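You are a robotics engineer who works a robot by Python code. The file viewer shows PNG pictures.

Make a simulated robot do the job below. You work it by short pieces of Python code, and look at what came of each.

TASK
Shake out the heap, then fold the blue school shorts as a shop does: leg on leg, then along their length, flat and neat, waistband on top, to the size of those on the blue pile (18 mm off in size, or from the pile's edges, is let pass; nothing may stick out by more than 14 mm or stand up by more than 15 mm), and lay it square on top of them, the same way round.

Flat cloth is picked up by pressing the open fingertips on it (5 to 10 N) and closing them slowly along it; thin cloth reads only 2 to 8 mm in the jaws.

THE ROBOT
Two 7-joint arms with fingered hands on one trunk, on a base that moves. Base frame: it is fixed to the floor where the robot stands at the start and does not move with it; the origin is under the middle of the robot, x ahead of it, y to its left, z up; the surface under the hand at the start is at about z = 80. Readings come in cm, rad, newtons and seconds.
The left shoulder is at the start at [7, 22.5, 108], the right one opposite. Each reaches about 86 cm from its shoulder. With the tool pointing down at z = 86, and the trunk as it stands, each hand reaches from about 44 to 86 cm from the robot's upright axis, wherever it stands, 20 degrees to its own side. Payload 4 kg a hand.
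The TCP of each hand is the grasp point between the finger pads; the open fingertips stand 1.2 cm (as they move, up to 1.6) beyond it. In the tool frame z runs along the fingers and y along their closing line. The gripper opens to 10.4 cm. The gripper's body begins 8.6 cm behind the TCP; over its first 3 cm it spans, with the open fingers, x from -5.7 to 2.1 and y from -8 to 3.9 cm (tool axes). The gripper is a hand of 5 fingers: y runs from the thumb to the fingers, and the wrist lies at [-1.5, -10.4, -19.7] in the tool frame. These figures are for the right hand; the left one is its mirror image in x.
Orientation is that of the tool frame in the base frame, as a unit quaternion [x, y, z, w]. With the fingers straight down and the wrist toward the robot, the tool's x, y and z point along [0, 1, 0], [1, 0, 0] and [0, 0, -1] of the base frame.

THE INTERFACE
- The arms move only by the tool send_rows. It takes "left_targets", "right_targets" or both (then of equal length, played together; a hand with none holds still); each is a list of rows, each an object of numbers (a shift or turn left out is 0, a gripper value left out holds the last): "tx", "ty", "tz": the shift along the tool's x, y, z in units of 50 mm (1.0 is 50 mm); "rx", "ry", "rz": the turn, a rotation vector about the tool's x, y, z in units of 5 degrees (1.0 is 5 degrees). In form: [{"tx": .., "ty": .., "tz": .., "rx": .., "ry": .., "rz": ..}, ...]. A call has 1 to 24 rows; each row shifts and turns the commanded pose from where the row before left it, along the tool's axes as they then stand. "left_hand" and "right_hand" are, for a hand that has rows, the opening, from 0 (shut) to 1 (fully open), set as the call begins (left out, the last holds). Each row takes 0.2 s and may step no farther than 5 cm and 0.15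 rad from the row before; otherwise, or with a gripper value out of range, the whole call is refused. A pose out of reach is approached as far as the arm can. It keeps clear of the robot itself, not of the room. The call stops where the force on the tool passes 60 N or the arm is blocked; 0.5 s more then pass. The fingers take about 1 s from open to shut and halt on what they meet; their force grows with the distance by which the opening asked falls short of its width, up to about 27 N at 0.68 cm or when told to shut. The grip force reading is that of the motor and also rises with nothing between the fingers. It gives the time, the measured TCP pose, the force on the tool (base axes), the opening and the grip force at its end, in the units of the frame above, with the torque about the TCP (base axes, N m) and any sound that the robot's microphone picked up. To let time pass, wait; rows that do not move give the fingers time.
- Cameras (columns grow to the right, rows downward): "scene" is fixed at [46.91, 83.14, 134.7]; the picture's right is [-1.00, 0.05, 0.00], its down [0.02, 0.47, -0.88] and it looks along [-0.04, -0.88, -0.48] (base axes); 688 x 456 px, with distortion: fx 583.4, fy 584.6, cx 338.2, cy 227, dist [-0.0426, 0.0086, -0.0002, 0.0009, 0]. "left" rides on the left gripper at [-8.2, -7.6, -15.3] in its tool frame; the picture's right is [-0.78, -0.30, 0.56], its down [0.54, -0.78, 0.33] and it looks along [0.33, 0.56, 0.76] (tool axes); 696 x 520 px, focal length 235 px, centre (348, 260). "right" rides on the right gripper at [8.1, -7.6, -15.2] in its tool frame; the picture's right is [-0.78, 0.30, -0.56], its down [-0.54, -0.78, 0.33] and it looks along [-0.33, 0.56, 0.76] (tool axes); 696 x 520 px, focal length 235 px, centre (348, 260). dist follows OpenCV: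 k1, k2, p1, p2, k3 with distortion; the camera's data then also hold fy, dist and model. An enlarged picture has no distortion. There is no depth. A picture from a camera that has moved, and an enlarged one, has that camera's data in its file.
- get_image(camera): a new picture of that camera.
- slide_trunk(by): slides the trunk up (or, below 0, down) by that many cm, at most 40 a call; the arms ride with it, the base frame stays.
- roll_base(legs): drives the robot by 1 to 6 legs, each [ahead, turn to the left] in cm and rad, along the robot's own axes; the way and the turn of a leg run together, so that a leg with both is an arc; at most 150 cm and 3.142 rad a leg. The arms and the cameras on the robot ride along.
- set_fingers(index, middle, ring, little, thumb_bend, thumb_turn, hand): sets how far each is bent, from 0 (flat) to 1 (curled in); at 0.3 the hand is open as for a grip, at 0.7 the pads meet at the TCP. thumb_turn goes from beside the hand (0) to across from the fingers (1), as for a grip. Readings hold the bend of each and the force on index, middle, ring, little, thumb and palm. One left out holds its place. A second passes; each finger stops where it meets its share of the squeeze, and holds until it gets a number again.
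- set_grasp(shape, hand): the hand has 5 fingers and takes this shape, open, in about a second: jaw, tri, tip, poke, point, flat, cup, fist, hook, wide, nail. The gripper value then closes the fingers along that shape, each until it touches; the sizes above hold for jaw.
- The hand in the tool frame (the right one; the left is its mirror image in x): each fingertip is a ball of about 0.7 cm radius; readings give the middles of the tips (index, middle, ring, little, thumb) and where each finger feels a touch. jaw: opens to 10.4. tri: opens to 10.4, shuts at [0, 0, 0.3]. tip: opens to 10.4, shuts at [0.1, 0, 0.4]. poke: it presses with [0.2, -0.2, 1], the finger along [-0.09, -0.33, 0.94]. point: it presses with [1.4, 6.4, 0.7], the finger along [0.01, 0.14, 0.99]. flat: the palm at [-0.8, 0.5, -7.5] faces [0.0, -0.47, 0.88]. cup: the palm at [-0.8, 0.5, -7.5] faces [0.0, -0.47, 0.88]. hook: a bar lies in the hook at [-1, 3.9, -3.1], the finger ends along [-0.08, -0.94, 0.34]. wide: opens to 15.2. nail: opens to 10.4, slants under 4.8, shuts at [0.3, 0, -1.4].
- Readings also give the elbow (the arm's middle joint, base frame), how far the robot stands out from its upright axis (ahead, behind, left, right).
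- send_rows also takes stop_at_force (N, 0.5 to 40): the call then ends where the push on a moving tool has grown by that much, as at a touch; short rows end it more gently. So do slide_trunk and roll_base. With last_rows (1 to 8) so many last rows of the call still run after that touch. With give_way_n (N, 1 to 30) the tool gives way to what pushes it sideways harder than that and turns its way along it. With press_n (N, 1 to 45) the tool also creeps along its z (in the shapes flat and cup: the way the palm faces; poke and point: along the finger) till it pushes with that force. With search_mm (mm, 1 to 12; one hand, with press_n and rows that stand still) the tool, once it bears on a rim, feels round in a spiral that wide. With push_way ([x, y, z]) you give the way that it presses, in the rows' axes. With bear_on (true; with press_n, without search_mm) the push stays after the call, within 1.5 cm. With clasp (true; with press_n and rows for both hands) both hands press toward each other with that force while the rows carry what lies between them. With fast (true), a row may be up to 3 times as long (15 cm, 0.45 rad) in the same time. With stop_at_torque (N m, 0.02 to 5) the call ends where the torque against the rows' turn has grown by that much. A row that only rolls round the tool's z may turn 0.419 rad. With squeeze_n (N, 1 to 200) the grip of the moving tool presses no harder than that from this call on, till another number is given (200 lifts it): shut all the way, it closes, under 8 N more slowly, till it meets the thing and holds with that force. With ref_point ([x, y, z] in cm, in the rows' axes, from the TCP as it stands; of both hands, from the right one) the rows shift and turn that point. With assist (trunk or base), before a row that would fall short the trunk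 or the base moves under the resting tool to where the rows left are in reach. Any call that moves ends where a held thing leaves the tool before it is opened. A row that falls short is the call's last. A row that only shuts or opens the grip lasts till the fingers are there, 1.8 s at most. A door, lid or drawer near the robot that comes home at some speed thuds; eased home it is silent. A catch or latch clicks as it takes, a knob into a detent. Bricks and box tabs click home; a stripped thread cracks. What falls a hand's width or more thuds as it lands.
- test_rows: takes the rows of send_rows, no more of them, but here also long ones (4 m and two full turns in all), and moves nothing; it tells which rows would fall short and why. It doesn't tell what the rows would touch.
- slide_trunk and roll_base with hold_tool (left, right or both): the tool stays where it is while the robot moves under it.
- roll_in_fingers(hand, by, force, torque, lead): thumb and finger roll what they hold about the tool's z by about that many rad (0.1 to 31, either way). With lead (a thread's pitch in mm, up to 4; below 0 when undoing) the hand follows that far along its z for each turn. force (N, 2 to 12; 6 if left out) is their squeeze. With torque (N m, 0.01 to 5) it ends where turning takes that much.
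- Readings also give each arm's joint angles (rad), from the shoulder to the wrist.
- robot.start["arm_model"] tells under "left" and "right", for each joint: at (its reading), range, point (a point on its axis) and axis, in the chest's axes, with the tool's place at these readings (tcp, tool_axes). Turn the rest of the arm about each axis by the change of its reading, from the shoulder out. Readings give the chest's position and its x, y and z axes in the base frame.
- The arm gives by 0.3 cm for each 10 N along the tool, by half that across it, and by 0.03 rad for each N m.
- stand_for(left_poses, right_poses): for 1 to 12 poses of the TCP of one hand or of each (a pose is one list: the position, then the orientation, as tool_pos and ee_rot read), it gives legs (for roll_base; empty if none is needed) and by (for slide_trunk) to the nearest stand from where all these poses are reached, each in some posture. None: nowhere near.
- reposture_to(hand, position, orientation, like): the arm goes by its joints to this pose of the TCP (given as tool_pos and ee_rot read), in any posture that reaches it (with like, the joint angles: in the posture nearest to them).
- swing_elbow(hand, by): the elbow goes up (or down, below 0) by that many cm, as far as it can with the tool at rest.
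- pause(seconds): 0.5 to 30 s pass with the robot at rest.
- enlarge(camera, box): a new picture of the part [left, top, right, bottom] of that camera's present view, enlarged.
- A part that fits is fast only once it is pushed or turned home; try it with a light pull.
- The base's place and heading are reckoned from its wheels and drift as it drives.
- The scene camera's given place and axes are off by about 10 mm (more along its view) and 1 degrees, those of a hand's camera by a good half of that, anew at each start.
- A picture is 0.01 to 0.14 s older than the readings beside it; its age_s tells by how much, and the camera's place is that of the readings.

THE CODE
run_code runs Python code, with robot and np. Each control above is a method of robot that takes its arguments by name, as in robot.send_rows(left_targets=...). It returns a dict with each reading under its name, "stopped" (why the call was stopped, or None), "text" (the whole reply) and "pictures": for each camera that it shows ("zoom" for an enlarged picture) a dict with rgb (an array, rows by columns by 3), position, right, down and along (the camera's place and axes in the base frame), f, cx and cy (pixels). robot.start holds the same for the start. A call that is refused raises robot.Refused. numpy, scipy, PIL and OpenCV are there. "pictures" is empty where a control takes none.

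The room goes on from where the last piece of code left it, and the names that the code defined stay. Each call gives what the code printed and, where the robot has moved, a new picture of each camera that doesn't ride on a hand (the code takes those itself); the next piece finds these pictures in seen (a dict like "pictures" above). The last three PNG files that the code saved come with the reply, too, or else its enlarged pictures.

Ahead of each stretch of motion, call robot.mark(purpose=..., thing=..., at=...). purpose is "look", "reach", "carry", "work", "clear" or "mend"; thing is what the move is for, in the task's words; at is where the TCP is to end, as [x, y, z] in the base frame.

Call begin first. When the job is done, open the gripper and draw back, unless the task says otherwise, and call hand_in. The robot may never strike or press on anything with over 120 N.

Request:
begin()

```text
The code runs in /workdir/runs/start0.
t: 0.0
left_tool_pos: [36.84, 45.7, 110.47]
left_ee_rot: [0.707, 0.707, 0.0, 0.0]
left_contact_force: [0.0, 0.0, 0.0]
left_ft_torque: [0.0, 0.0, 0.0]
left_opening: 10.36
left_grasp_force: 0.0
left_shape: jaw
left_bend: [0.3, 0.3, 0.3, 0.3, 0.3, 0.97]
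left_finger forces: [0.0, 0.0, 0.0, 0.1, 0.0, 0.0]
left_fingertips: [[-0.54, 5.86, 0.31], [1.03, 5.86, 0.43], [2.82, 5.99, 0.04], [4.33, 5.63, -1.89], [-0.01, -5.91, 0.18]]
left_joint angles: [0.216, 1.452, 0.709, 1.983, 1.581, -1.868, 0.349]
left_elbow: [9.0, 55.4, 105.8]
right_tool_pos: [47.56, -2.92, 106.34]
right_ee_rot: [0.707, 0.707, 0.0, 0.0]
right_contact_force: [0.0, 0.0, 0.0]
right_ft_torque: [0.0, 0.0, 0.0]
right_opening: 10.36
right_grasp_force: 0.1
right_shape: jaw
right_bend: [0.3, 0.3, 0.3, 0.3, 0.3, 0.97]
right_finger forces: [0.0, 0.1, 0.1, 0.0, 0.1, 0.0]
right_fingertips: [[0.57, 5.77, 0.3], [-1.07, 5.91, 0.41], [-2.77, 5.84, 0.05], [-4.33, 5.68, -1.92], [-0.08, -5.88, 0.2]]
right_joint angles: [1.799, 0.403, -1.222, 1.941, -1.878, 1.861, -1.717]
right_elbow: [37.1, -33.7, 115.7]
trunk travel left (down, up): [-57.5, 36.5]
robot x, y, heading: [-0.17, 0.03, -0.003]
stands out: [55.0, 27.0, 62.0, 41.0]
chest position: [0.02, 0.02, 107.99]
chest axes: [[1.0, 0.0, -0.0001], [0.0, 1.0, -0.0002], [0.0001, 0.0002, 1.0]]
at 0 s; pictures: scene
```

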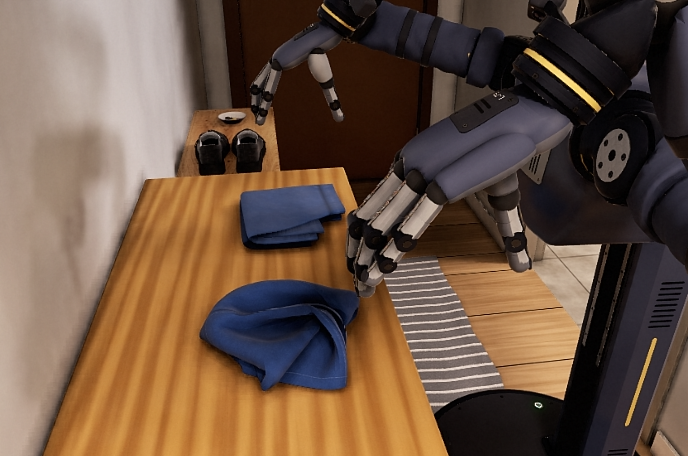

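```python
from PIL import Image
import cv2, json
def save(p,name):
    Image.fromarray(np.asarray(p['rgb']).astype('uint8')).save(name)
print(robot.start.keys())
for c in ['left','right']:
    r=robot.get_image(camera=c)
    p=r['pictures'][c]; save(p,c+'.png'); print({k:v for k,v in p.items() if k!='rgb'})
r=robot.enlarge(camera='scene',box=[170,160,400,410])
p=r['pictures']['zoom']; save(p,'z.png'); print({k:v for k,v in p.items() if k!='rgb'}, p['rgb'].shape)
print({k:v for k,v in robot.start['pictures']['scene'].items() if k!='rgb'})
print(robot.start['arm_model'])
```

```text
dict_keys(['stopped', 'text', 't', 'left_tool_pos', 'left_ee_rot', 'left_contact_force', 'left_ft_torque', 'left_opening', 'left_grasp_force', 'left_shape', 'left_bend', 'left_finger forces', 'left_fingertips', 'left_joint angles', 'left_elbow', 'right_tool_pos', 'right_ee_rot', 'right_contact_force', 'right_ft_torque', 'right_opening', 'right_grasp_force', 'right_shape', 'right_bend', 'right_finger forces', 'right_fingertips', 'right_joint angles', 'right_elbow', 'trunk travel left (down, up)', 'robot x, y, heading', 'stands out', 'chest position', 'chest axes', 'pictures', 'arm_model'])
{'position': array([ 29.28,  37.57, 125.77]), 'right': array([-0.2954, -0.7757, -0.5577]), 'down': array([-0.776 ,  0.5353, -0.3335]), 'along': array([ 0.5572,  0.3343, -0.7601]), 'f': 234.9, 'cx': 348.0, 'cy': 260.0, 'age_s': 0.094}
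{'position': array([ 39.84,   5.17, 121.6 ]), 'right': array([ 0.2955, -0.7766,  0.5564]), 'down': array([-0.7761, -0.5348, -0.3342]), 'along': array([ 0.5571, -0.3331, -0.7607]), 'f': 234.9, 'cx': 348.0, 'cy': 260.0, 'age_s': 0.091}
{'position': array([ 46.91,  83.14, 134.7 ]), 'right': array([-0.9989,  0.0468,  0.    ]), 'down': array([ 0.0223,  0.4748, -0.8798]), 'along': array([-0.0412, -0.8789, -0.4753]), 'f': 1050.0, 'cx': 440.8, 'cy': 120.8, 'age_s': 0.091} (452, 688, 3)
{'position': array([ 46.91,  83.14, 134.7 ]), 'right': array([-0.9989,  0.0468,  0.    ]), 'down': array([ 0.0223,  0.4748, -0.8798]), 'along': array([-0.0412, -0.8789, -0.4753]), 'f': 583.4, 'cx': 338.2, 'cy': 227.0, 'fy': 584.6, 'dist': array([-0.0426,  0.0086, -0.0002,  0.0009,  0.    ]), 'model': 'radial', 'age_s': 0.091}
{'left': {'at': [0.21694, 1.45281, 0.70825, 1.98217, 1.58162, -1.8668, 0.34837], 'range': [[-1.15192, 2.96706], [-0.40143, 2.56563], [-2.56563, 2.56563], [0.03491, 2.51327], [-2.86234, 2.86234], [-2.00713, 2.00713], [-3.00197, 3.00197]], 'point': [[6.98, 15.48, 0.01], [6.98, 22.48, 0.01], [7.24, 32.31, -1.12], [9.03, 55.41, -2.18], [14.93, 54.04, 5.92], [26.36, 47.15, 22.23], [29.67, 47.15, 17.84]], 'axis': [[0.0, -1.0, -0.0002], [0.9765, 0.0, 0.2154], [-0.0253, -0.9931, 0.1147], [0.7977, -0.0892, -0.5965], [-0.5422, 0.3271, -0.774], [-0.2728, -0.9398, -0.206], [-0.602, -0.0003, 0.7985]], 'slides': [False, False, False, False, False, False, False], 'tcp': [36.81, 45.66, 2.51], 'tool_axes': [[0.0002, 1.0, 0.0006], [1.0, -0.0002, 0.0003], [0.0003, 0.0006, -1.0]]}, 'right': {'at': [1.79874, 0.40335, -1.22191, 1.94133, -1.87728, 1.86139, -1.71688], 'range': [[-1.15192, 2.96706], [-0.40143, 2.56563], [-2.56563, 2.56563], [0.03491, 2.51327], [-2.86234, 2.86234], [-2.00713, 2.00713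], [-3.00197, 3.00197]], 'point': [[6.98, -15.52, 0.0], [6.98, -22.52, 0.0], [15.85, -26.41, 2.06], [37.11, -33.75, 7.7], [38.38, -24.45, 11.49], [37.08, -4.47, 18.09], [40.39, -4.47, 13.7]], 'axis': [[0.0, -1.0, -0.0002], [0.2261, 0.0002, -0.9741], [0.8959, -0.3926, 0.2079], [-0.3432, -0.3145, 0.8851], [-0.0615, 0.9478, 0.3129], [-0.7901, 0.1453, -0.5955], [0.602, 0.0005, -0.7985]], 'slides': [False, False, False, False, False, False, False], 'tcp': [47.53, -2.96, -1.63], 'tool_axes': [[-0.0004, 1.0, 0.0003], [1.0, 0.0004, 0.0002], [0.0002, 0.0003, -1.0]]}}
at 0 s; pictures: left.png, right.png, z.png
```

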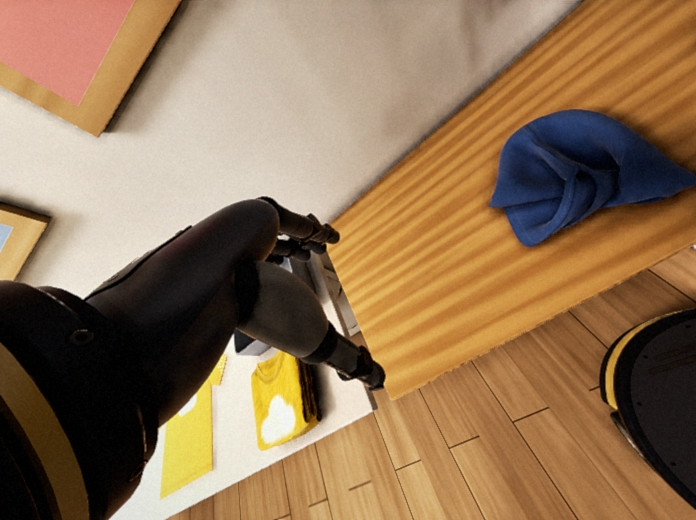

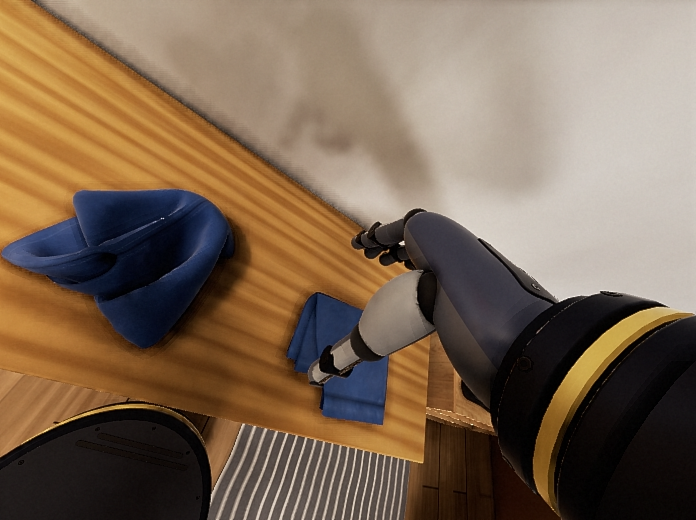

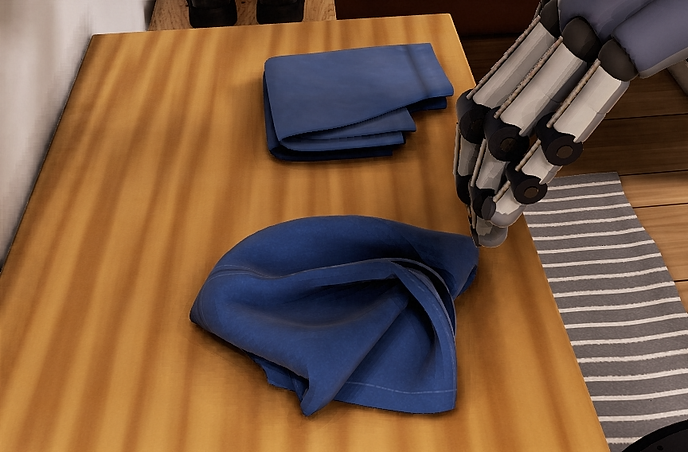

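```python
def zoom(cam,box,name=None):
    r=robot.enlarge(camera=cam,box=[int(b) for b in box]); p=r['pictures']['zoom']
    if name: save(p,name)
    return p
def ray(p,u,v):
    x=(u-p['cx'])/p['f']; y=(v-p['cy'])/p.get('fy',p['f'])
    if 'dist' in p and p['dist'] is not None:
        K=np.array([[p['f'],0,p['cx']],[0,p.get('fy',p['f']),p['cy']],[0,0,1]])
        x,y=cv2.undistortPoints(np.array([[[u,v]]],float),K,np.array(p['dist']))[0,0]
    d=x*np.array(p['right'])+y*np.array(p['down'])+np.array(p['along'])
    return np.array(p['position'],float), d/np.linalg.norm(d)
def bp(p,u,v,z=80):
    o,d=ray(p,u,v); return o+d*(z-o[2])/d[2]
def proj(p,X):
    X=np.asarray(X,float)-np.array(p['position'])
    z=X@np.array(p['along']); x=X@np.array(p['right'])/z; y=X@np.array(p['down'])/z
    if 'dist' in p and p['dist'] is not None:
        k1,k2,p1,p2,k3=p['dist']; r2=x*x+y*y; s=1+k1*r2+k2*r2*r2+k3*r2**3
        x,y=x*s+2*p1*x*y+p2*(r2+2*x*x), y*s+p1*(r2+2*y*y)+2*p2*x*y
    return np.stack([p['cx']+p['f']*x,p['cy']+p.get('fy',p['f'])*y],-1)
def tri(*obs):
    A=np.zeros((3,3));b=np.zeros(3); rs=[]
    for p,u,v in obs:
        o,d=ray(p,u,v); M=np.eye(3)-np.outer(d,d); A+=M; b+=M@o; rs.append((M,o))
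    X=np.linalg.solve(A,b); return X,[round(float(np.linalg.norm(M@(X-o))),2) for M,o in rs]
def ortho(p,x0,x1,y0,y1,z=80,s=12,name=None,grid=5,gain=1.0):
    # top view: up = +x, left = +y
    H=int((x1-x0)*s);W=int((y1-y0)*s)
    vv,uu=np.mgrid[0:H,0:W]
    P=np.stack([x1-vv/s,y1-uu/s,np.full(vv.shape,float(z))],-1)
    uv=proj(p,P).astype(np.float32)
    im=cv2.remap(np.asarray(p['rgb']).astype('uint8'),uv[...,0],uv[...,1],cv2.INTER_CUBIC)
    if gain!=1: im=(255*np.clip(im/255.*gain,0,1)**0.8).astype('uint8')
    im=np.ascontiguousarray(im)
    if grid:
        ov=im.copy()
        for x in np.arange(np.ceil(x0/grid)*grid,x1+.01,grid):
            v=int(round((x1-x)*s)); cv2.line(ov,(0,v),(W,v),(255,255,255),1); cv2.putText(im,'%g'%x,(2,v-2),0,0.4,(255,255,0),1);cv2.putText(ov,'%g'%x,(2,v-2),0,0.4,(255,255,0),1)
        for y in np.arange(np.ceil(y0/grid)*grid,y1+.01,grid):
            u=int(round((y1-y)*s)); cv2.line(ov,(u,0),(u,H),(255,255,255),1); cv2.putText(im,'%g'%y,(u+2,12),0,0.4,(255,255,0),1);cv2.putText(ov,'%g'%y,(u+2,12),0,0.4,(255,255,0),1)
        im=cv2.addWeighted(im,0.75,ov,0.25,0)
    if name: Image.fromarray(im).save(name)
    return im
S0=robot.get_image(camera='scene')['pictures']['scene']
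L0=robot.get_image(camera='left')['pictures']['left']
R0=robot.get_image(camera='right')['pictures']['right']
Zp=zoom('scene',[230,172,355,258],'a.png')
Zh=zoom('scene',[190,270,380,400],'b.png')
Zr=zoom('right',[0,170,260,360],'c.png')
```

```text
at 0 s; pictures: a.png, b.png, c.png
```

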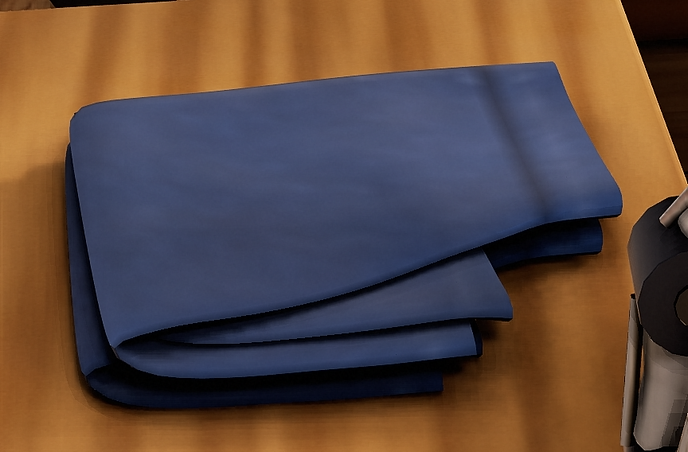

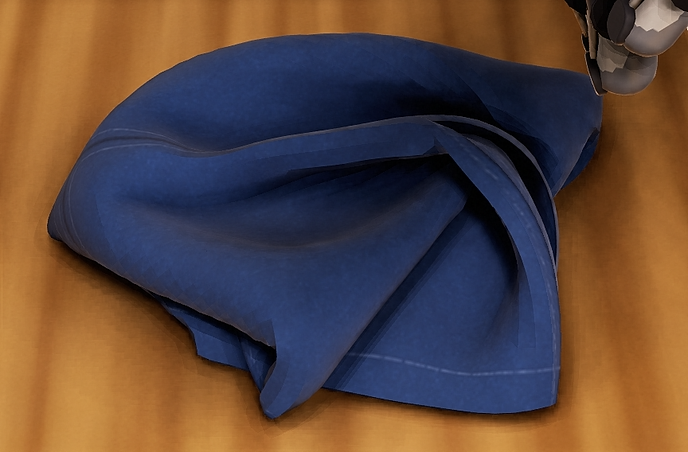

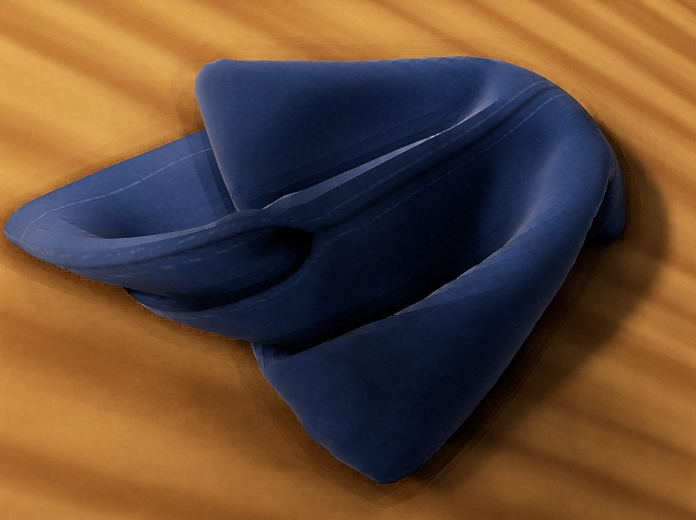

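```python
Zrp=zoom('right',[260,280,440,440],'a.png')
Zl=zoom('left',[480,90,696,260],'b.png')
o1=ortho(S0,25,95,-70,70,z=80,s=6,grid=10);o2=ortho(R0,25,95,-70,70,z=80,s=6,grid=10);o3=ortho(L0,25,95,-70,70,z=80,s=6,grid=10)
Image.fromarray(np.vstack([o1,o2,o3])).save('c.png')
```

```text
at 0 s; pictures: a.png, b.png, c.png
```

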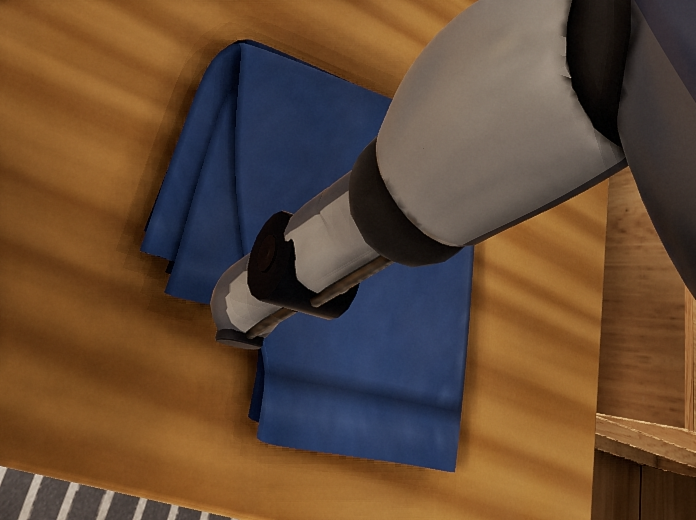

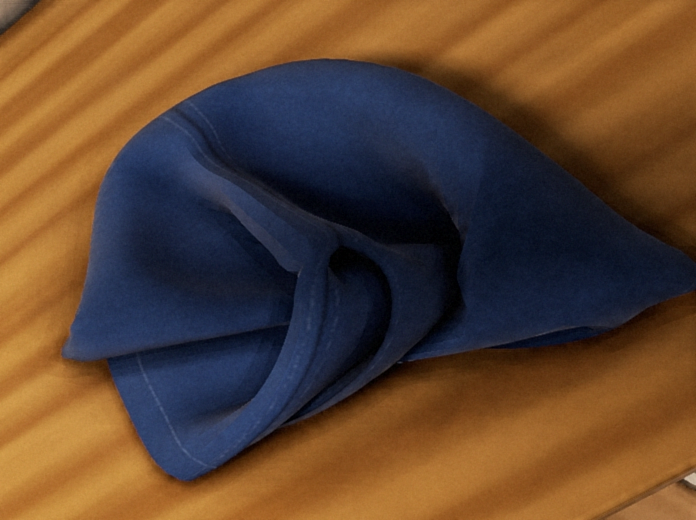

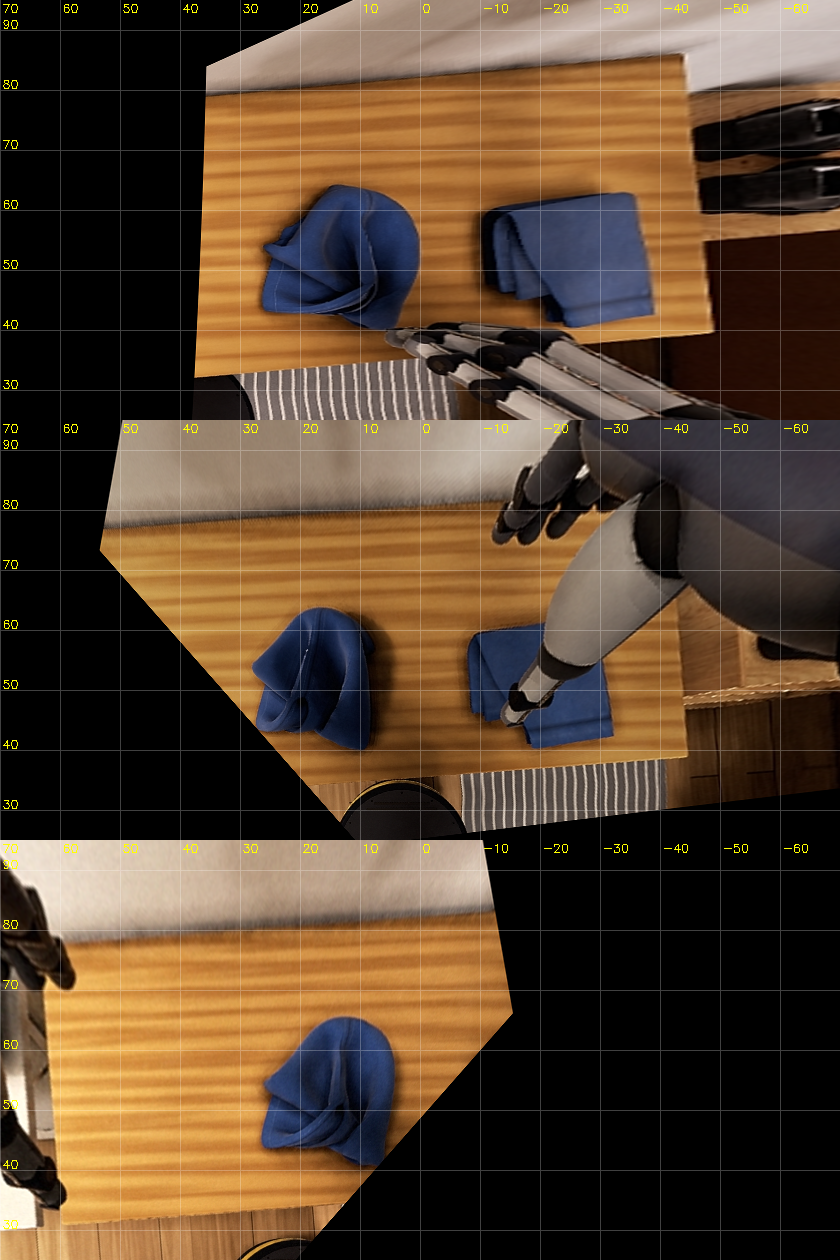

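```python
def bright(p,name,g=0.6,gain=1.2,scale=1.5):
    im=np.asarray(p['rgb']).astype(float)/255
    im=(255*np.clip(im*gain,0,1)**g).astype('uint8')
    im=cv2.resize(im,None,fx=scale,fy=scale,interpolation=cv2.INTER_CUBIC)
    Image.fromarray(im).save(name)
Z1=zoom('scene',[270,275,385,351]);bright(Z1,'a.png')
Z2=zoom('scene',[195,300,310,400]);bright(Z2,'b.png')
Z3=zoom('left',[550,130,696,240]);bright(Z3,'c.png')
```

```text
at 0 s; pictures: a.png, b.png, c.png
```

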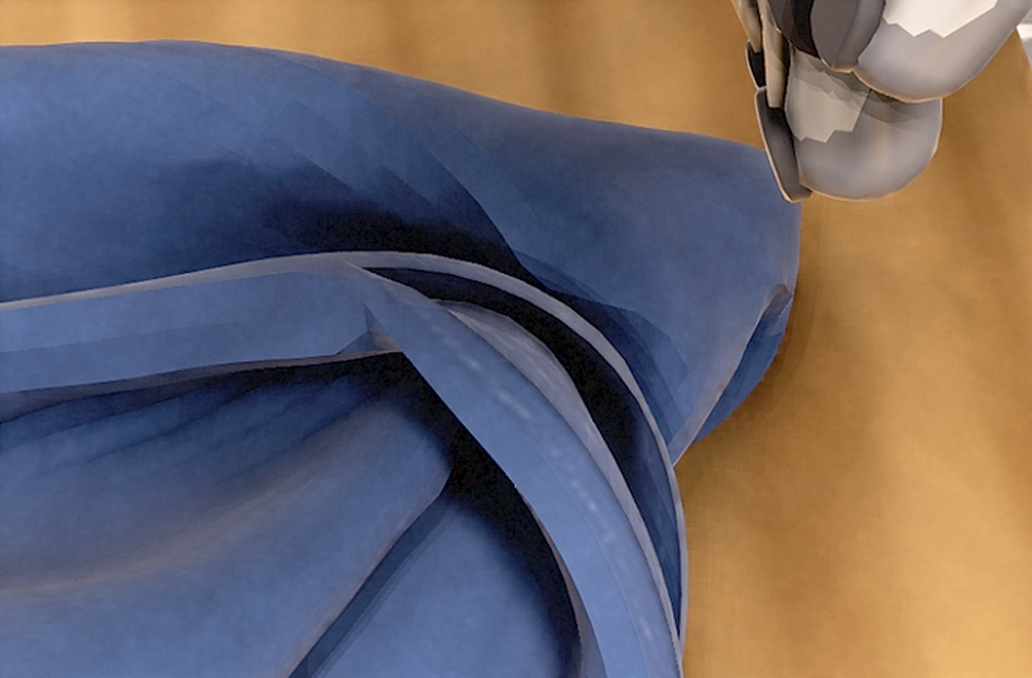

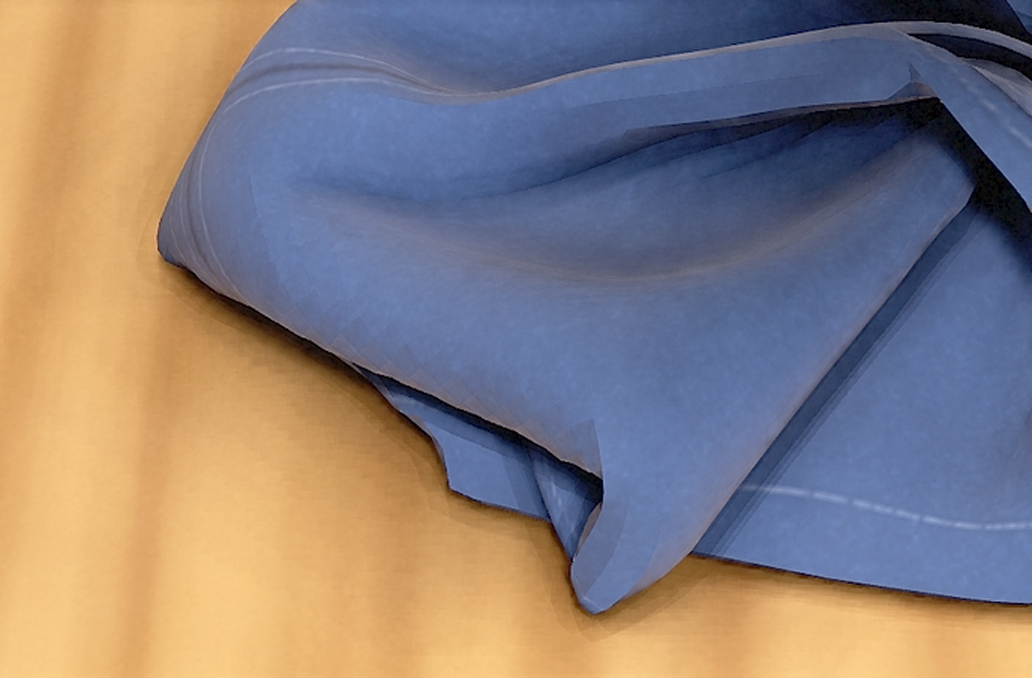

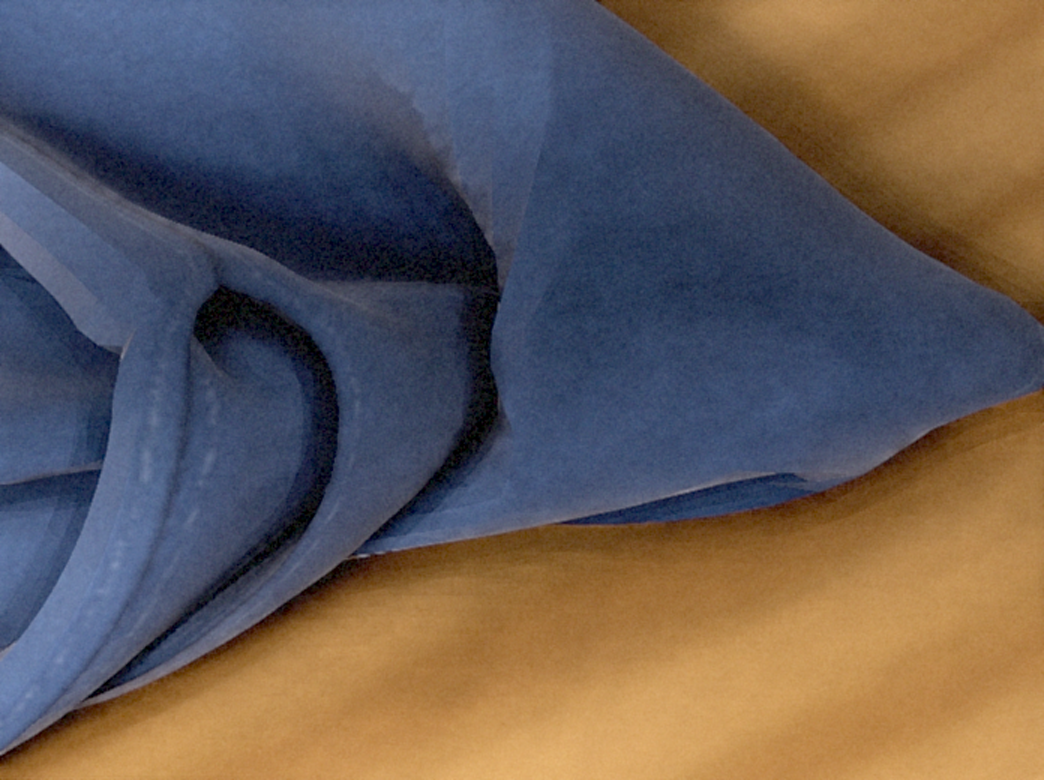

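```python
Z4=zoom('right',[0,200,140,305]);bright(Z4,'a.png')
Z5=zoom('right',[110,180,250,285]);bright(Z5,'b.png')
Z6=zoom('right',[80,250,220,355]);bright(Z6,'c.png')
```

```text
at 0 s; pictures: a.png, b.png, c.png
```

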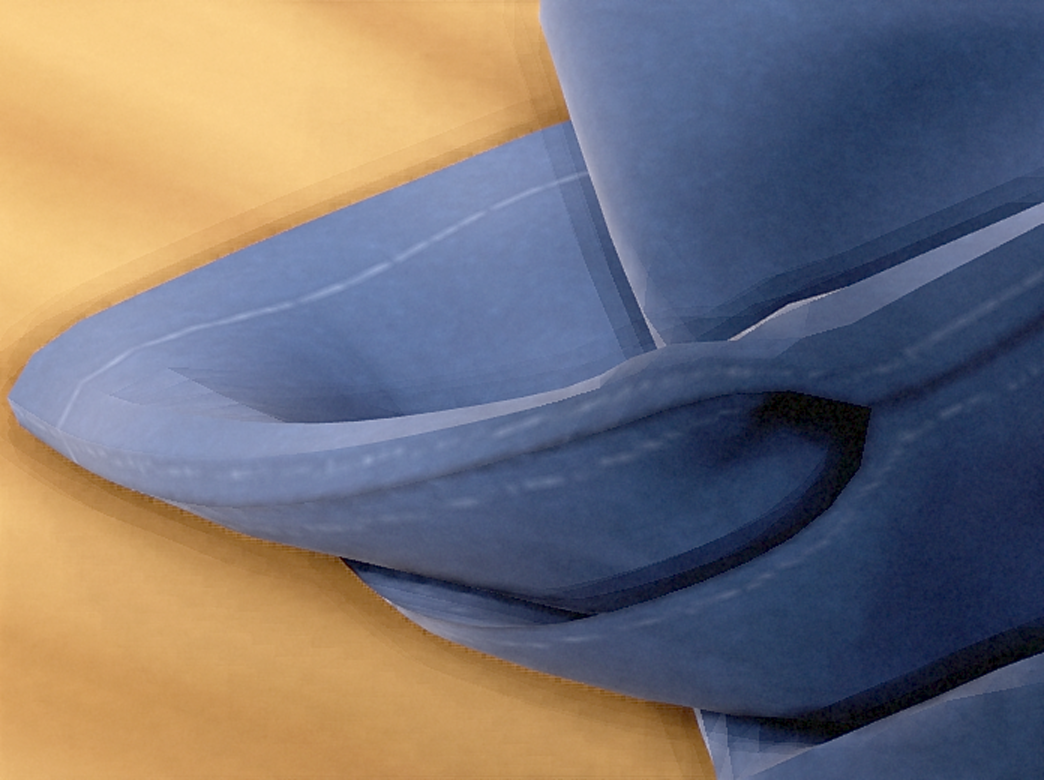

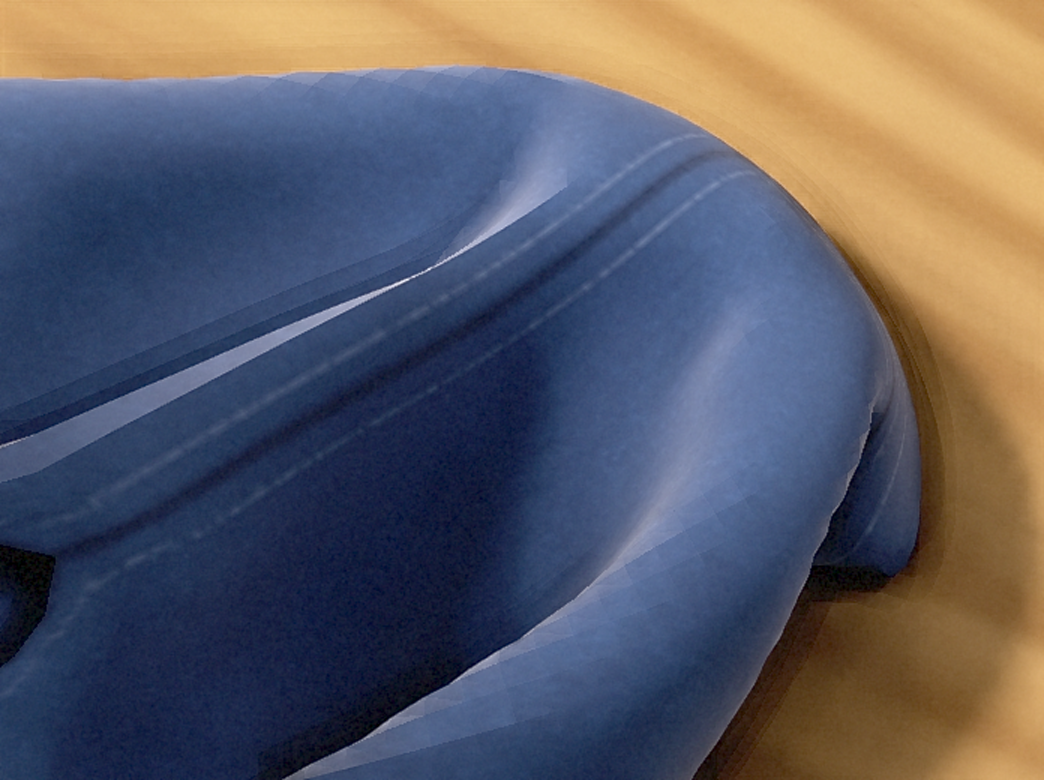

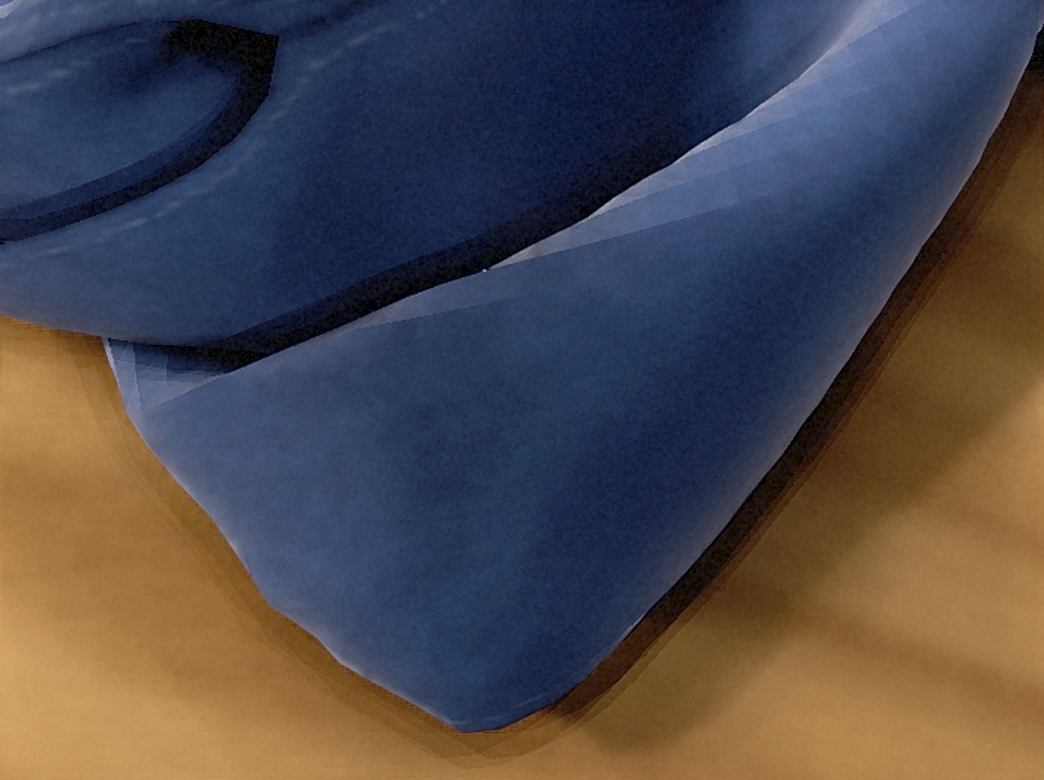

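```python
np.set_printoptions(precision=2,suppress=True)
print('crotch',tri((Z4,868/1.5,410/1.5),(Z3,220/1.5,287/1.5)), tri((Z4,868/1.5,410/1.5),(Z3,220/1.5,287/1.5),(Z1,365/1.5,268/1.5)))
print('hem',tri((Z4,10/1.5,400/1.5),(Zl,185,482)),tri((Z4,10/1.5,400/1.5),(Zl,185,482),(Zh,555,405)))
print('tip',tri((Zr,205,65),(Zl,63,355)),tri((Zr,205,65),(Zl,63,355),(Zh,272,418)))
print('pile waist R',tri((Zrp,456,471),(Zp,555,62)))
print('pile waist L',tri((Zrp,258,437),(Zp,622,210)))
print('pile fold L',tri((Zrp,241,43),(Zp,113,345)))
print('pile hem2',tri((Zrp,164,292),(Zp,512,318)))
print('pile hem3',tri((Zrp,140,250),(Zp,478,354)))
print('table corner',tri((R0,424,463),(S0,344,167)))
print('table left corners',bp(L0,391,400),bp(L0,327,228))
for h in ['left','right']:
    st=robot.start
    from scipy.spatial.transform import Rotation as Rot, Slerp
    R=Rot.from_quat(st[h+'_ee_rot']); T=np.array(st[h+'_tool_pos'])+R.apply(np.array(st[h+'_fingertips']))
    print(h,proj(S0,T),proj(L0 if h=='left' else R0,T))
Za=zoom('scene',[235,70,365,156]); Zb=zoom('scene',[330,215,545,310])
def marks(p,pts,name,r=0.7):
    im=np.ascontiguousarray(np.asarray(p['rgb']).astype('uint8')).copy()
    for X in pts:
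        uv=proj(p,X); d=(np.array(X)-p['position'])@p['along']
        cv2.circle(im,(int(round(uv[0])),int(round(uv[1]))),max(2,int(round(p['f']*r/d))),(0,255,0),1)
    Image.fromarray(im).save(name)
def tips(st,h): return np.array(st[h+'_tool_pos'])+Rot.from_quat(st[h+'_ee_rot']).apply(np.array(st[h+'_fingertips']))
marks(Za,tips(st,'right'),'a.png');marks(Zb,tips(st,'left'),'b.png')
```

```text
crotch (array([47.42, 16.88, 87.25]), [0.13, 0.13]) (array([47.57, 16.91, 86.85]), [0.2, 0.23, 0.17])
hem (array([43.45, 26.46, 81.07]), [0.03, 0.03]) (array([43.44, 26.57, 80.7 ]), [0.11, 0.21, 0.21])
tip (array([53.04, 26.73, 82.39]), [0.01, 0.01]) (array([53.6 , 27.02, 81.22]), [0.37, 0.57, 0.4])
pile waist R (array([ 42.5, -28.4,  84.6]), [0.37, 0.37])
pile waist L (array([ 40.62, -16.51,  84.02]), [0.26, 0.26])
pile fold L (array([58.23, -8.36, 83.18]), [0.53, 0.53])
pile hem2 (array([44.76, -9.58, 83.41]), [0.33, 0.33])
pile hem3 (array([46.  , -7.74, 83.05]), [0.3, 0.3])
table corner (array([ 39.38, -41.46,  82.92]), [0.35, 0.35])
table left corners [31.03 59.63 80.  ] [76.74 60.34 80.  ]
left [[369.52 271.76]
 [371.44 284.43]
 [372.19 293.89]
 [380.38 283.16]
 [521.06 270.02]] [[335.7  247.71]
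 [324.01 257.24]
 [307.52 264.75]
 [282.18 269.81]
 [376.17 385.51]]
right [[269.71 126.57]
 [269.44 123.83]
 [270.39 118.16]
 [271.3  102.98]
 [345.98 123.34]] [[360.56 246.59]
 [373.22 255.39]
 [388.38 264.12]
 [414.77 267.57]
 [322.05 382.82]]
at 0 s; pictures: a.png, b.png
```

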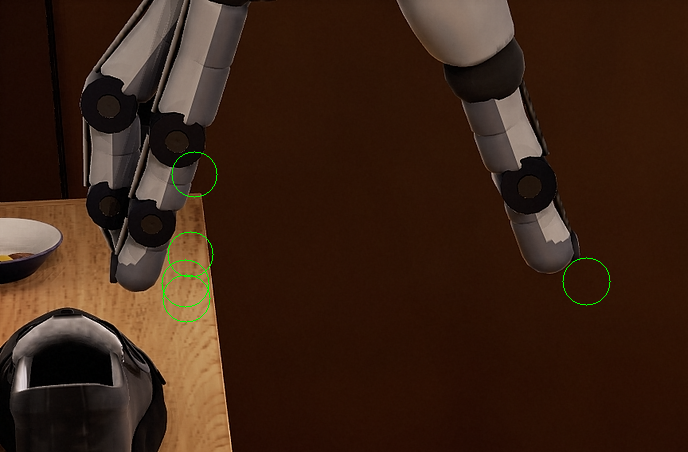

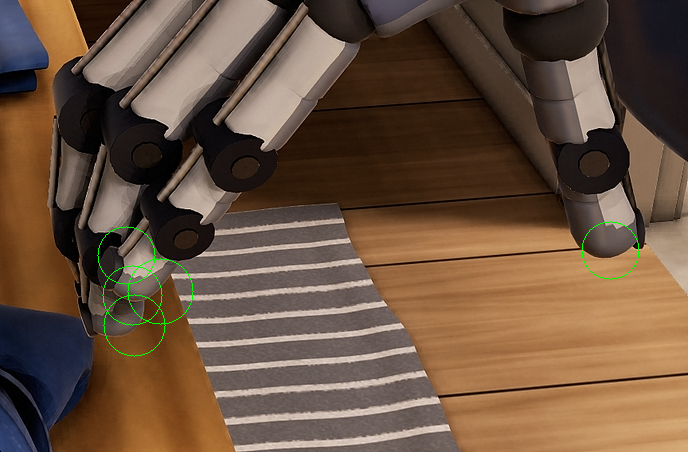

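```python
Zc=zoom('left',[260,210,420,410]); Zd=zoom('right',[280,210,440,410])
def bp_(p):
    q=dict(p); q['rgb']=(255*np.clip(np.asarray(p['rgb'])/255*1.3,0,1)**0.6).astype('uint8'); return q
marks(bp_(Zc),tips(st,'left'),'a.png');marks(bp_(Zd),tips(st,'right'),'b.png')
Ze=zoom('scene',[130,150,370,200],'c.png')
```

```text
at 0 s; pictures: a.png, b.png, c.png
```

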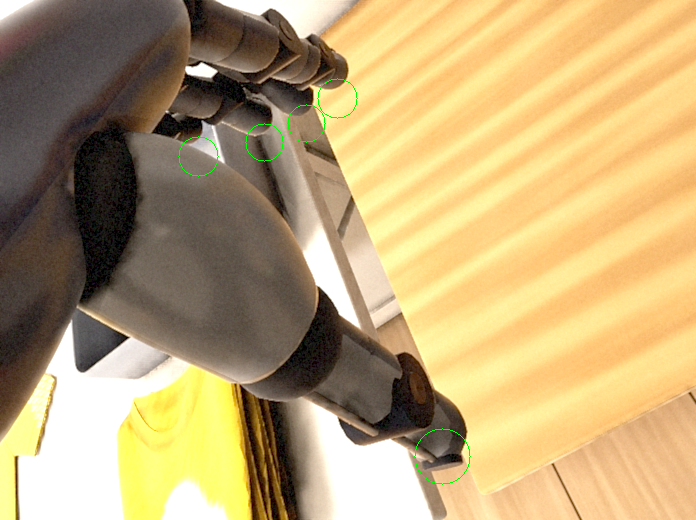

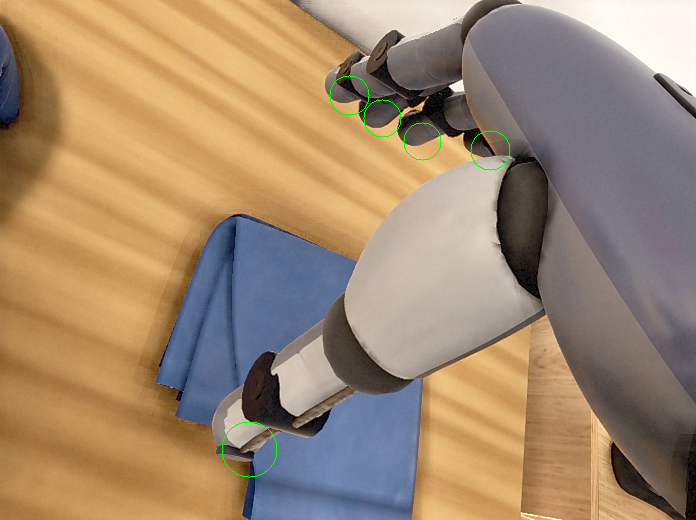

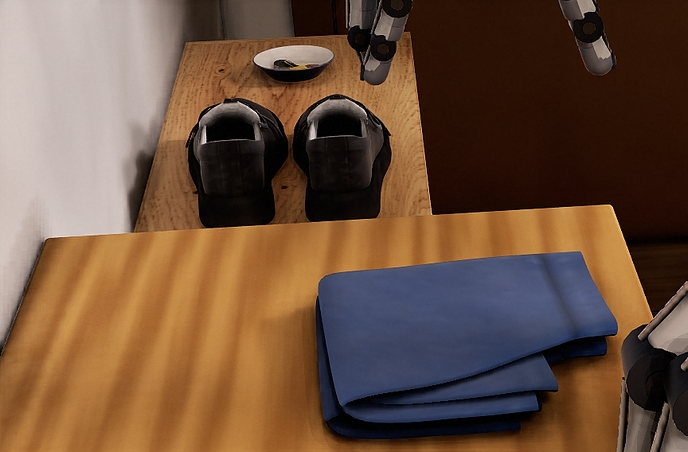

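```python
from scipy.optimize import least_squares
CAL={'scene':np.zeros(6),'left':np.zeros(6),'right':np.zeros(6)}
for p in [S0,Zp,Zh,Z1,Z2,Za,Zb,Ze]: p['cam']='scene'
for p in [L0,Zl,Z3,Zc]: p['cam']='left'
for p in [R0,Zr,Zrp,Z4,Z5,Z6,Zd]: p['cam']='right'
def zoom(cam,box,name=None):
    r=robot.enlarge(camera=cam,box=[int(b) for b in box]); p=r['pictures']['zoom']; p['cam']=cam
    if name: save(p,name)
    return p
def pic(cam,name=None):
    p=robot.get_image(camera=cam)['pictures'][cam]; p['cam']=cam
    if name: save(p,name)
    return p
def C(p,cal=None):
    c=(cal or CAL)[p['cam']]
    M=np.stack([p['right'],p['down'],p['along']],1)
    U,_,Vt=np.linalg.svd(M); M=U@Vt
    q=dict(p); q['position']=np.array(p['position'])+M@c[:3]
    M2=M@Rot.from_rotvec(c[3:]).as_matrix(); q['right'],q['down'],q['along']=M2.T
    return q
KNOWN=[]; PTS={}; EDGE=[]; CORN=[]; ONT=[]
tl,tr=tips(st,'left'),tips(st,'right')
KNOWN+=[(Za,548,249,tr[4]),(Za,140,267,tr[0]),(Zb,608,229,tl[4]),(Zb,118,306,tl[2]),
        (Zc,329,70,tl[0]),(Zc,297,96,tl[1]),(Zc,255,117,tl[2]),(Zc,440,428,tl[4]),
        (Zd,344,84,tr[0]),(Zd,376,108,tr[1]),(Zd,416,128,tr[2]),(Zd,238,431,tr[4])]
PTS['hem']=[(Z4,10/1.5,400/1.5),(Zl,185,482),(Zh,555,405)]
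PTS['tip']=[(Zr,205,62),(Zl,63,357),(Zh,272,418)]
PTS['crotch']=[(Z4,868/1.5,410/1.5),(Z3,220/1.5,287/1.5)]
PTS['pwR']=[(Zrp,456,471),(Zp,555,62)]
PTS['pwL']=[(Zrp,258,437),(Zp,622,210)]
PTS['ph2']=[(Zrp,164,292),(Zp,512,318)]
PTS['ph3']=[(Zrp,140,250),(Zp,478,354)]
# table corners: (sx,sy) signs: near=-1 far=+1 ; right=-1 left=+1
CORN+=[(Ze,611,205,-1,-1),(Ze,46,238,1,-1),(R0,424,463,-1,-1),(Zc,481,495,-1,1)]
def edgepts(p,a,b,n=8,w=6):
    # strongest colour step across the segment a-b
    im=cv2.GaussianBlur(np.asarray(p['rgb']).astype(np.float32),(0,0),0.8)
    a=np.array(a,float);b=np.array(b,float);d=(b-a)/np.linalg.norm(b-a);nn=np.array([-d[1],d[0]]);out=[]
    for t in np.linspace(0,1,n):
        c=a+(b-a)*t; s=np.arange(-w,w+.01,0.25); l=np.arange(-3,3.1,1)
        P=(c[None,None]+s[:,None,None]*nn+l[None,:,None]*d).astype(np.float32)
        v=cv2.remap(im,P[...,0],P[...,1],cv2.INTER_LINEAR).mean(1)
        g=np.linalg.norm(v[4:]-v[:-4],axis=1); k=g.argmax()+2; out.append(c+s[k]*nn+0.5)
    return out
for u,v in edgepts(S0,(390,296),(447,450),5): EDGE.append((S0,u,v,'near'))
for u,v in edgepts(S0,(138,198),(48,445),5): EDGE.append((S0,u,v,'far'))
for u,v in edgepts(R0,(20,372),(415,461),8): EDGE.append((R0,u,v,'near'))
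for u,v in edgepts(R0,(50,12),(340,215),6): EDGE.append((R0,u,v,'far'))
for u,v in edgepts(L0,(410,392),(685,250),6): EDGE.append((L0,u,v,'near'))
for u,v in edgepts(L0,(345,210),(570,12),6): EDGE.append((L0,u,v,'far'))
for u,v in edgepts(Zrp,(607,190),(592,500),3): EDGE.append((Zrp,u,v,'right'))
for u,v in edgepts(Zc,(345,160),(420,350),3): EDGE.append((Zc,u,v,'left'))
ZT=[80.0,1.0]
def solve(verbose=True):
    global CAL,TAB,P3
    names=list(PTS)
    x0=np.concatenate([CAL['scene'],CAL['left'],CAL['right'],[57,9,0.07,23,52,80]]+[tri(*[(C(p),u,v) for p,u,v in PTS[n]])[0] for n in names])
    def res(x,lab=None):
        cal={'scene':x[:6],'left':x[6:12],'right':x[12:18]}; cx,cy,a,hx,hy,zt=x[18:24]
        ex=np.array([np.cos(a),np.sin(a),0]);ey=np.array([-np.sin(a),np.cos(a),0]);c0=np.array([cx,cy,zt])
        cache={}
        def cc(p):
            if id(p) not in cache: cache[id(p)]=C(p,cal)
            return cache[id(p)]
        r=[]
        def add(v,l):
            r.extend(v)
            if lab is not None: lab.append((l,np.round(v,1)))
        def pr(p,u,v,X,sg):
            q=cc(p); d=(X-q['position'])@q['along']; return (proj(q,X)-[u,v])*d/q['f']/sg
        add(x[:3]/[0.7,0.7,1.2],'sp');add(x[3:6]/0.012,'sr')
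        for k in (6,12): add(x[k:k+3]/0.4,'hp');add(x[k+3:k+6]/0.007,'hr')
        add([(zt-ZT[0])/ZT[1]],'zt')
        for p,u,v,X in KNOWN: add(pr(p,u,v,X,0.15),'known '+p['cam'])
        for i,n in enumerate(names):
            for p,u,v in PTS[n]: add(pr(p,u,v,x[24+3*i:27+3*i],0.15),n+' '+p['cam'])
        for p,u,v,sx,sy in CORN: add(pr(p,u,v,c0+sx*hx*ex+sy*hy*ey,0.2),'corner '+p['cam'])
        for p,u,v,e in EDGE:
            q=cc(p);o,d=ray(q,u,v)
            A,t={'near':(c0-hx*ex,ey),'far':(c0+hx*ex,ey),'left':(c0+hy*ey,ex),'right':(c0-hy*ey,ex)}[e]
            n=np.cross(d,t);n/=np.linalg.norm(n); add([n@(A-o)/0.25],e+' '+p['cam'])
        return np.array(r)
    s=least_squares(res,x0,loss='soft_l1',x_scale='jac'); x=s.x
    CAL={'scene':x[:6],'left':x[6:12],'right':x[12:18]}; TAB=x[18:24]; P3={n:x[24+3*i:27+3*i] for i,n in enumerate(names)}
    lab=[];res(x,lab)
    if verbose:
        print([(l,v) for l,v in lab if np.abs(v).max()>1.5])
        for k in CAL: print(k,CAL[k][:3],np.degrees(CAL[k][3:]))
        print('table',TAB,np.degrees(TAB[2])); print(P3)
solve()
o1=ortho(C(S0),25,90,-50,65,z=TAB[5],s=7,grid=10);o2=ortho(C(R0),25,90,-50,65,z=TAB[5],s=7,grid=10);o3=ortho(C(L0),25,90,-50,65,z=TAB[5],s=7,grid=10)
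Image.fromarray(np.vstack([o1,o2,o3])).save('c.png')
```

```text
[('hp', array([0.5, 2.1, 1.1])), ('tip left', array([-2.8, -0.5])), ('far scene', array([-1.9])), ('near right', array([1.7])), ('far right', array([-2.1])), ('far right', array([-2.1])), ('far right', array([2.])), ('far right', array([5.])), ('far left', array([-4.7])), ('far left', array([1.6])), ('far left', array([3.7])), ('far left', array([-3.2])), ('far left', array([-2.9]))]
scene [0.17 0.34 1.41] [-0.23  0.46  0.56]
left [0.21 0.83 0.42] [-0.24  0.05  0.09]
right [ 0.17  0.31 -0.43] [-0.27  0.02 -0.22]
table [57.05  8.72  0.08 22.89 53.03 79.84] 4.370889435349515
{'hem': array([42.89, 26.78, 80.12]), 'tip': array([52.99, 27.35, 80.85]), 'crotch': array([47.11, 17.12, 85.9 ]), 'pwR': array([ 41.62, -30.84,  82.54]), 'pwL': array([ 39.75, -17.98,  82.33]), 'ph2': array([ 44.02, -10.47,  82.12]), 'ph3': array([45.29, -8.5 , 81.87])}
at 0 s; pictures: c.png
```

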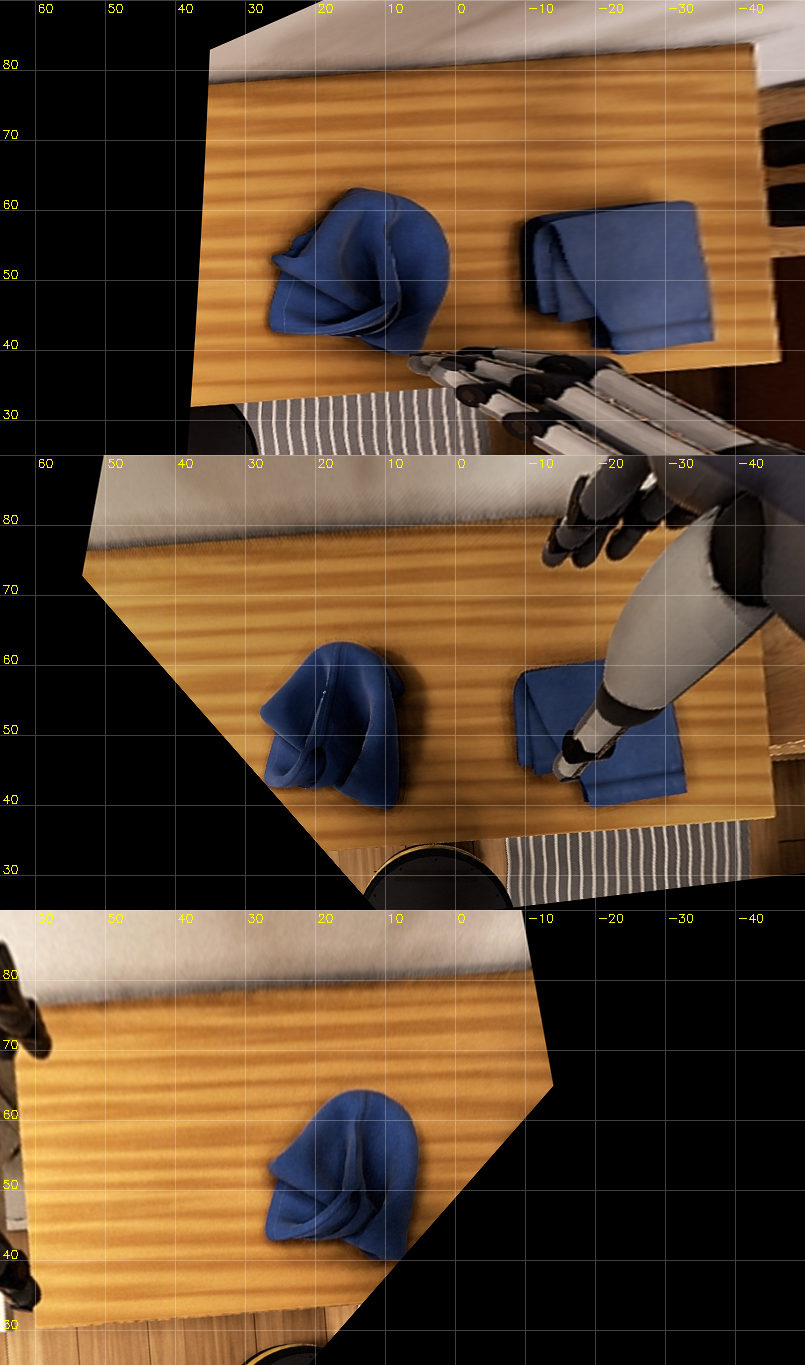

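```python
o1=ortho(C(Zp),36,64,-35,-3,z=82.5,s=22,grid=2,gain=1.3);o2=ortho(C(Zrp),36,64,-35,-3,z=82.5,s=22,grid=2,gain=1.3)
Image.fromarray(np.hstack([o1,o2])).save('c.png')
Zq=zoom('scene',[235,205,345,255]);bright(Zq,'a.png')
print(robot.start['text'][-600:])
```

```text
t_grasp_force: 0.1
right_shape: jaw
right_bend: [0.3, 0.3, 0.3, 0.3, 0.3, 0.97]
right_finger forces: [0.0, 0.1, 0.1, 0.0, 0.1, 0.0]
right_fingertips: [[0.57, 5.77, 0.3], [-1.07, 5.91, 0.41], [-2.77, 5.84, 0.05], [-4.33, 5.68, -1.92], [-0.08, -5.88, 0.2]]
right_joint angles: [1.799, 0.403, -1.222, 1.941, -1.878, 1.861, -1.717]
right_elbow: [37.1, -33.7, 115.7]
trunk travel left (down, up): [-57.5, 36.5]
robot x, y, heading: [-0.17, 0.03, -0.003]
stands out: [55.0, 27.0, 62.0, 41.0]
chest position: [0.02, 0.02, 107.99]
chest axes: [[1.0, 0.0, -0.0001], [0.0, 1.0, -0.0002], [0.0001, 0.0002, 1.0]]
at 0 s; pictures: c.png, a.png
```

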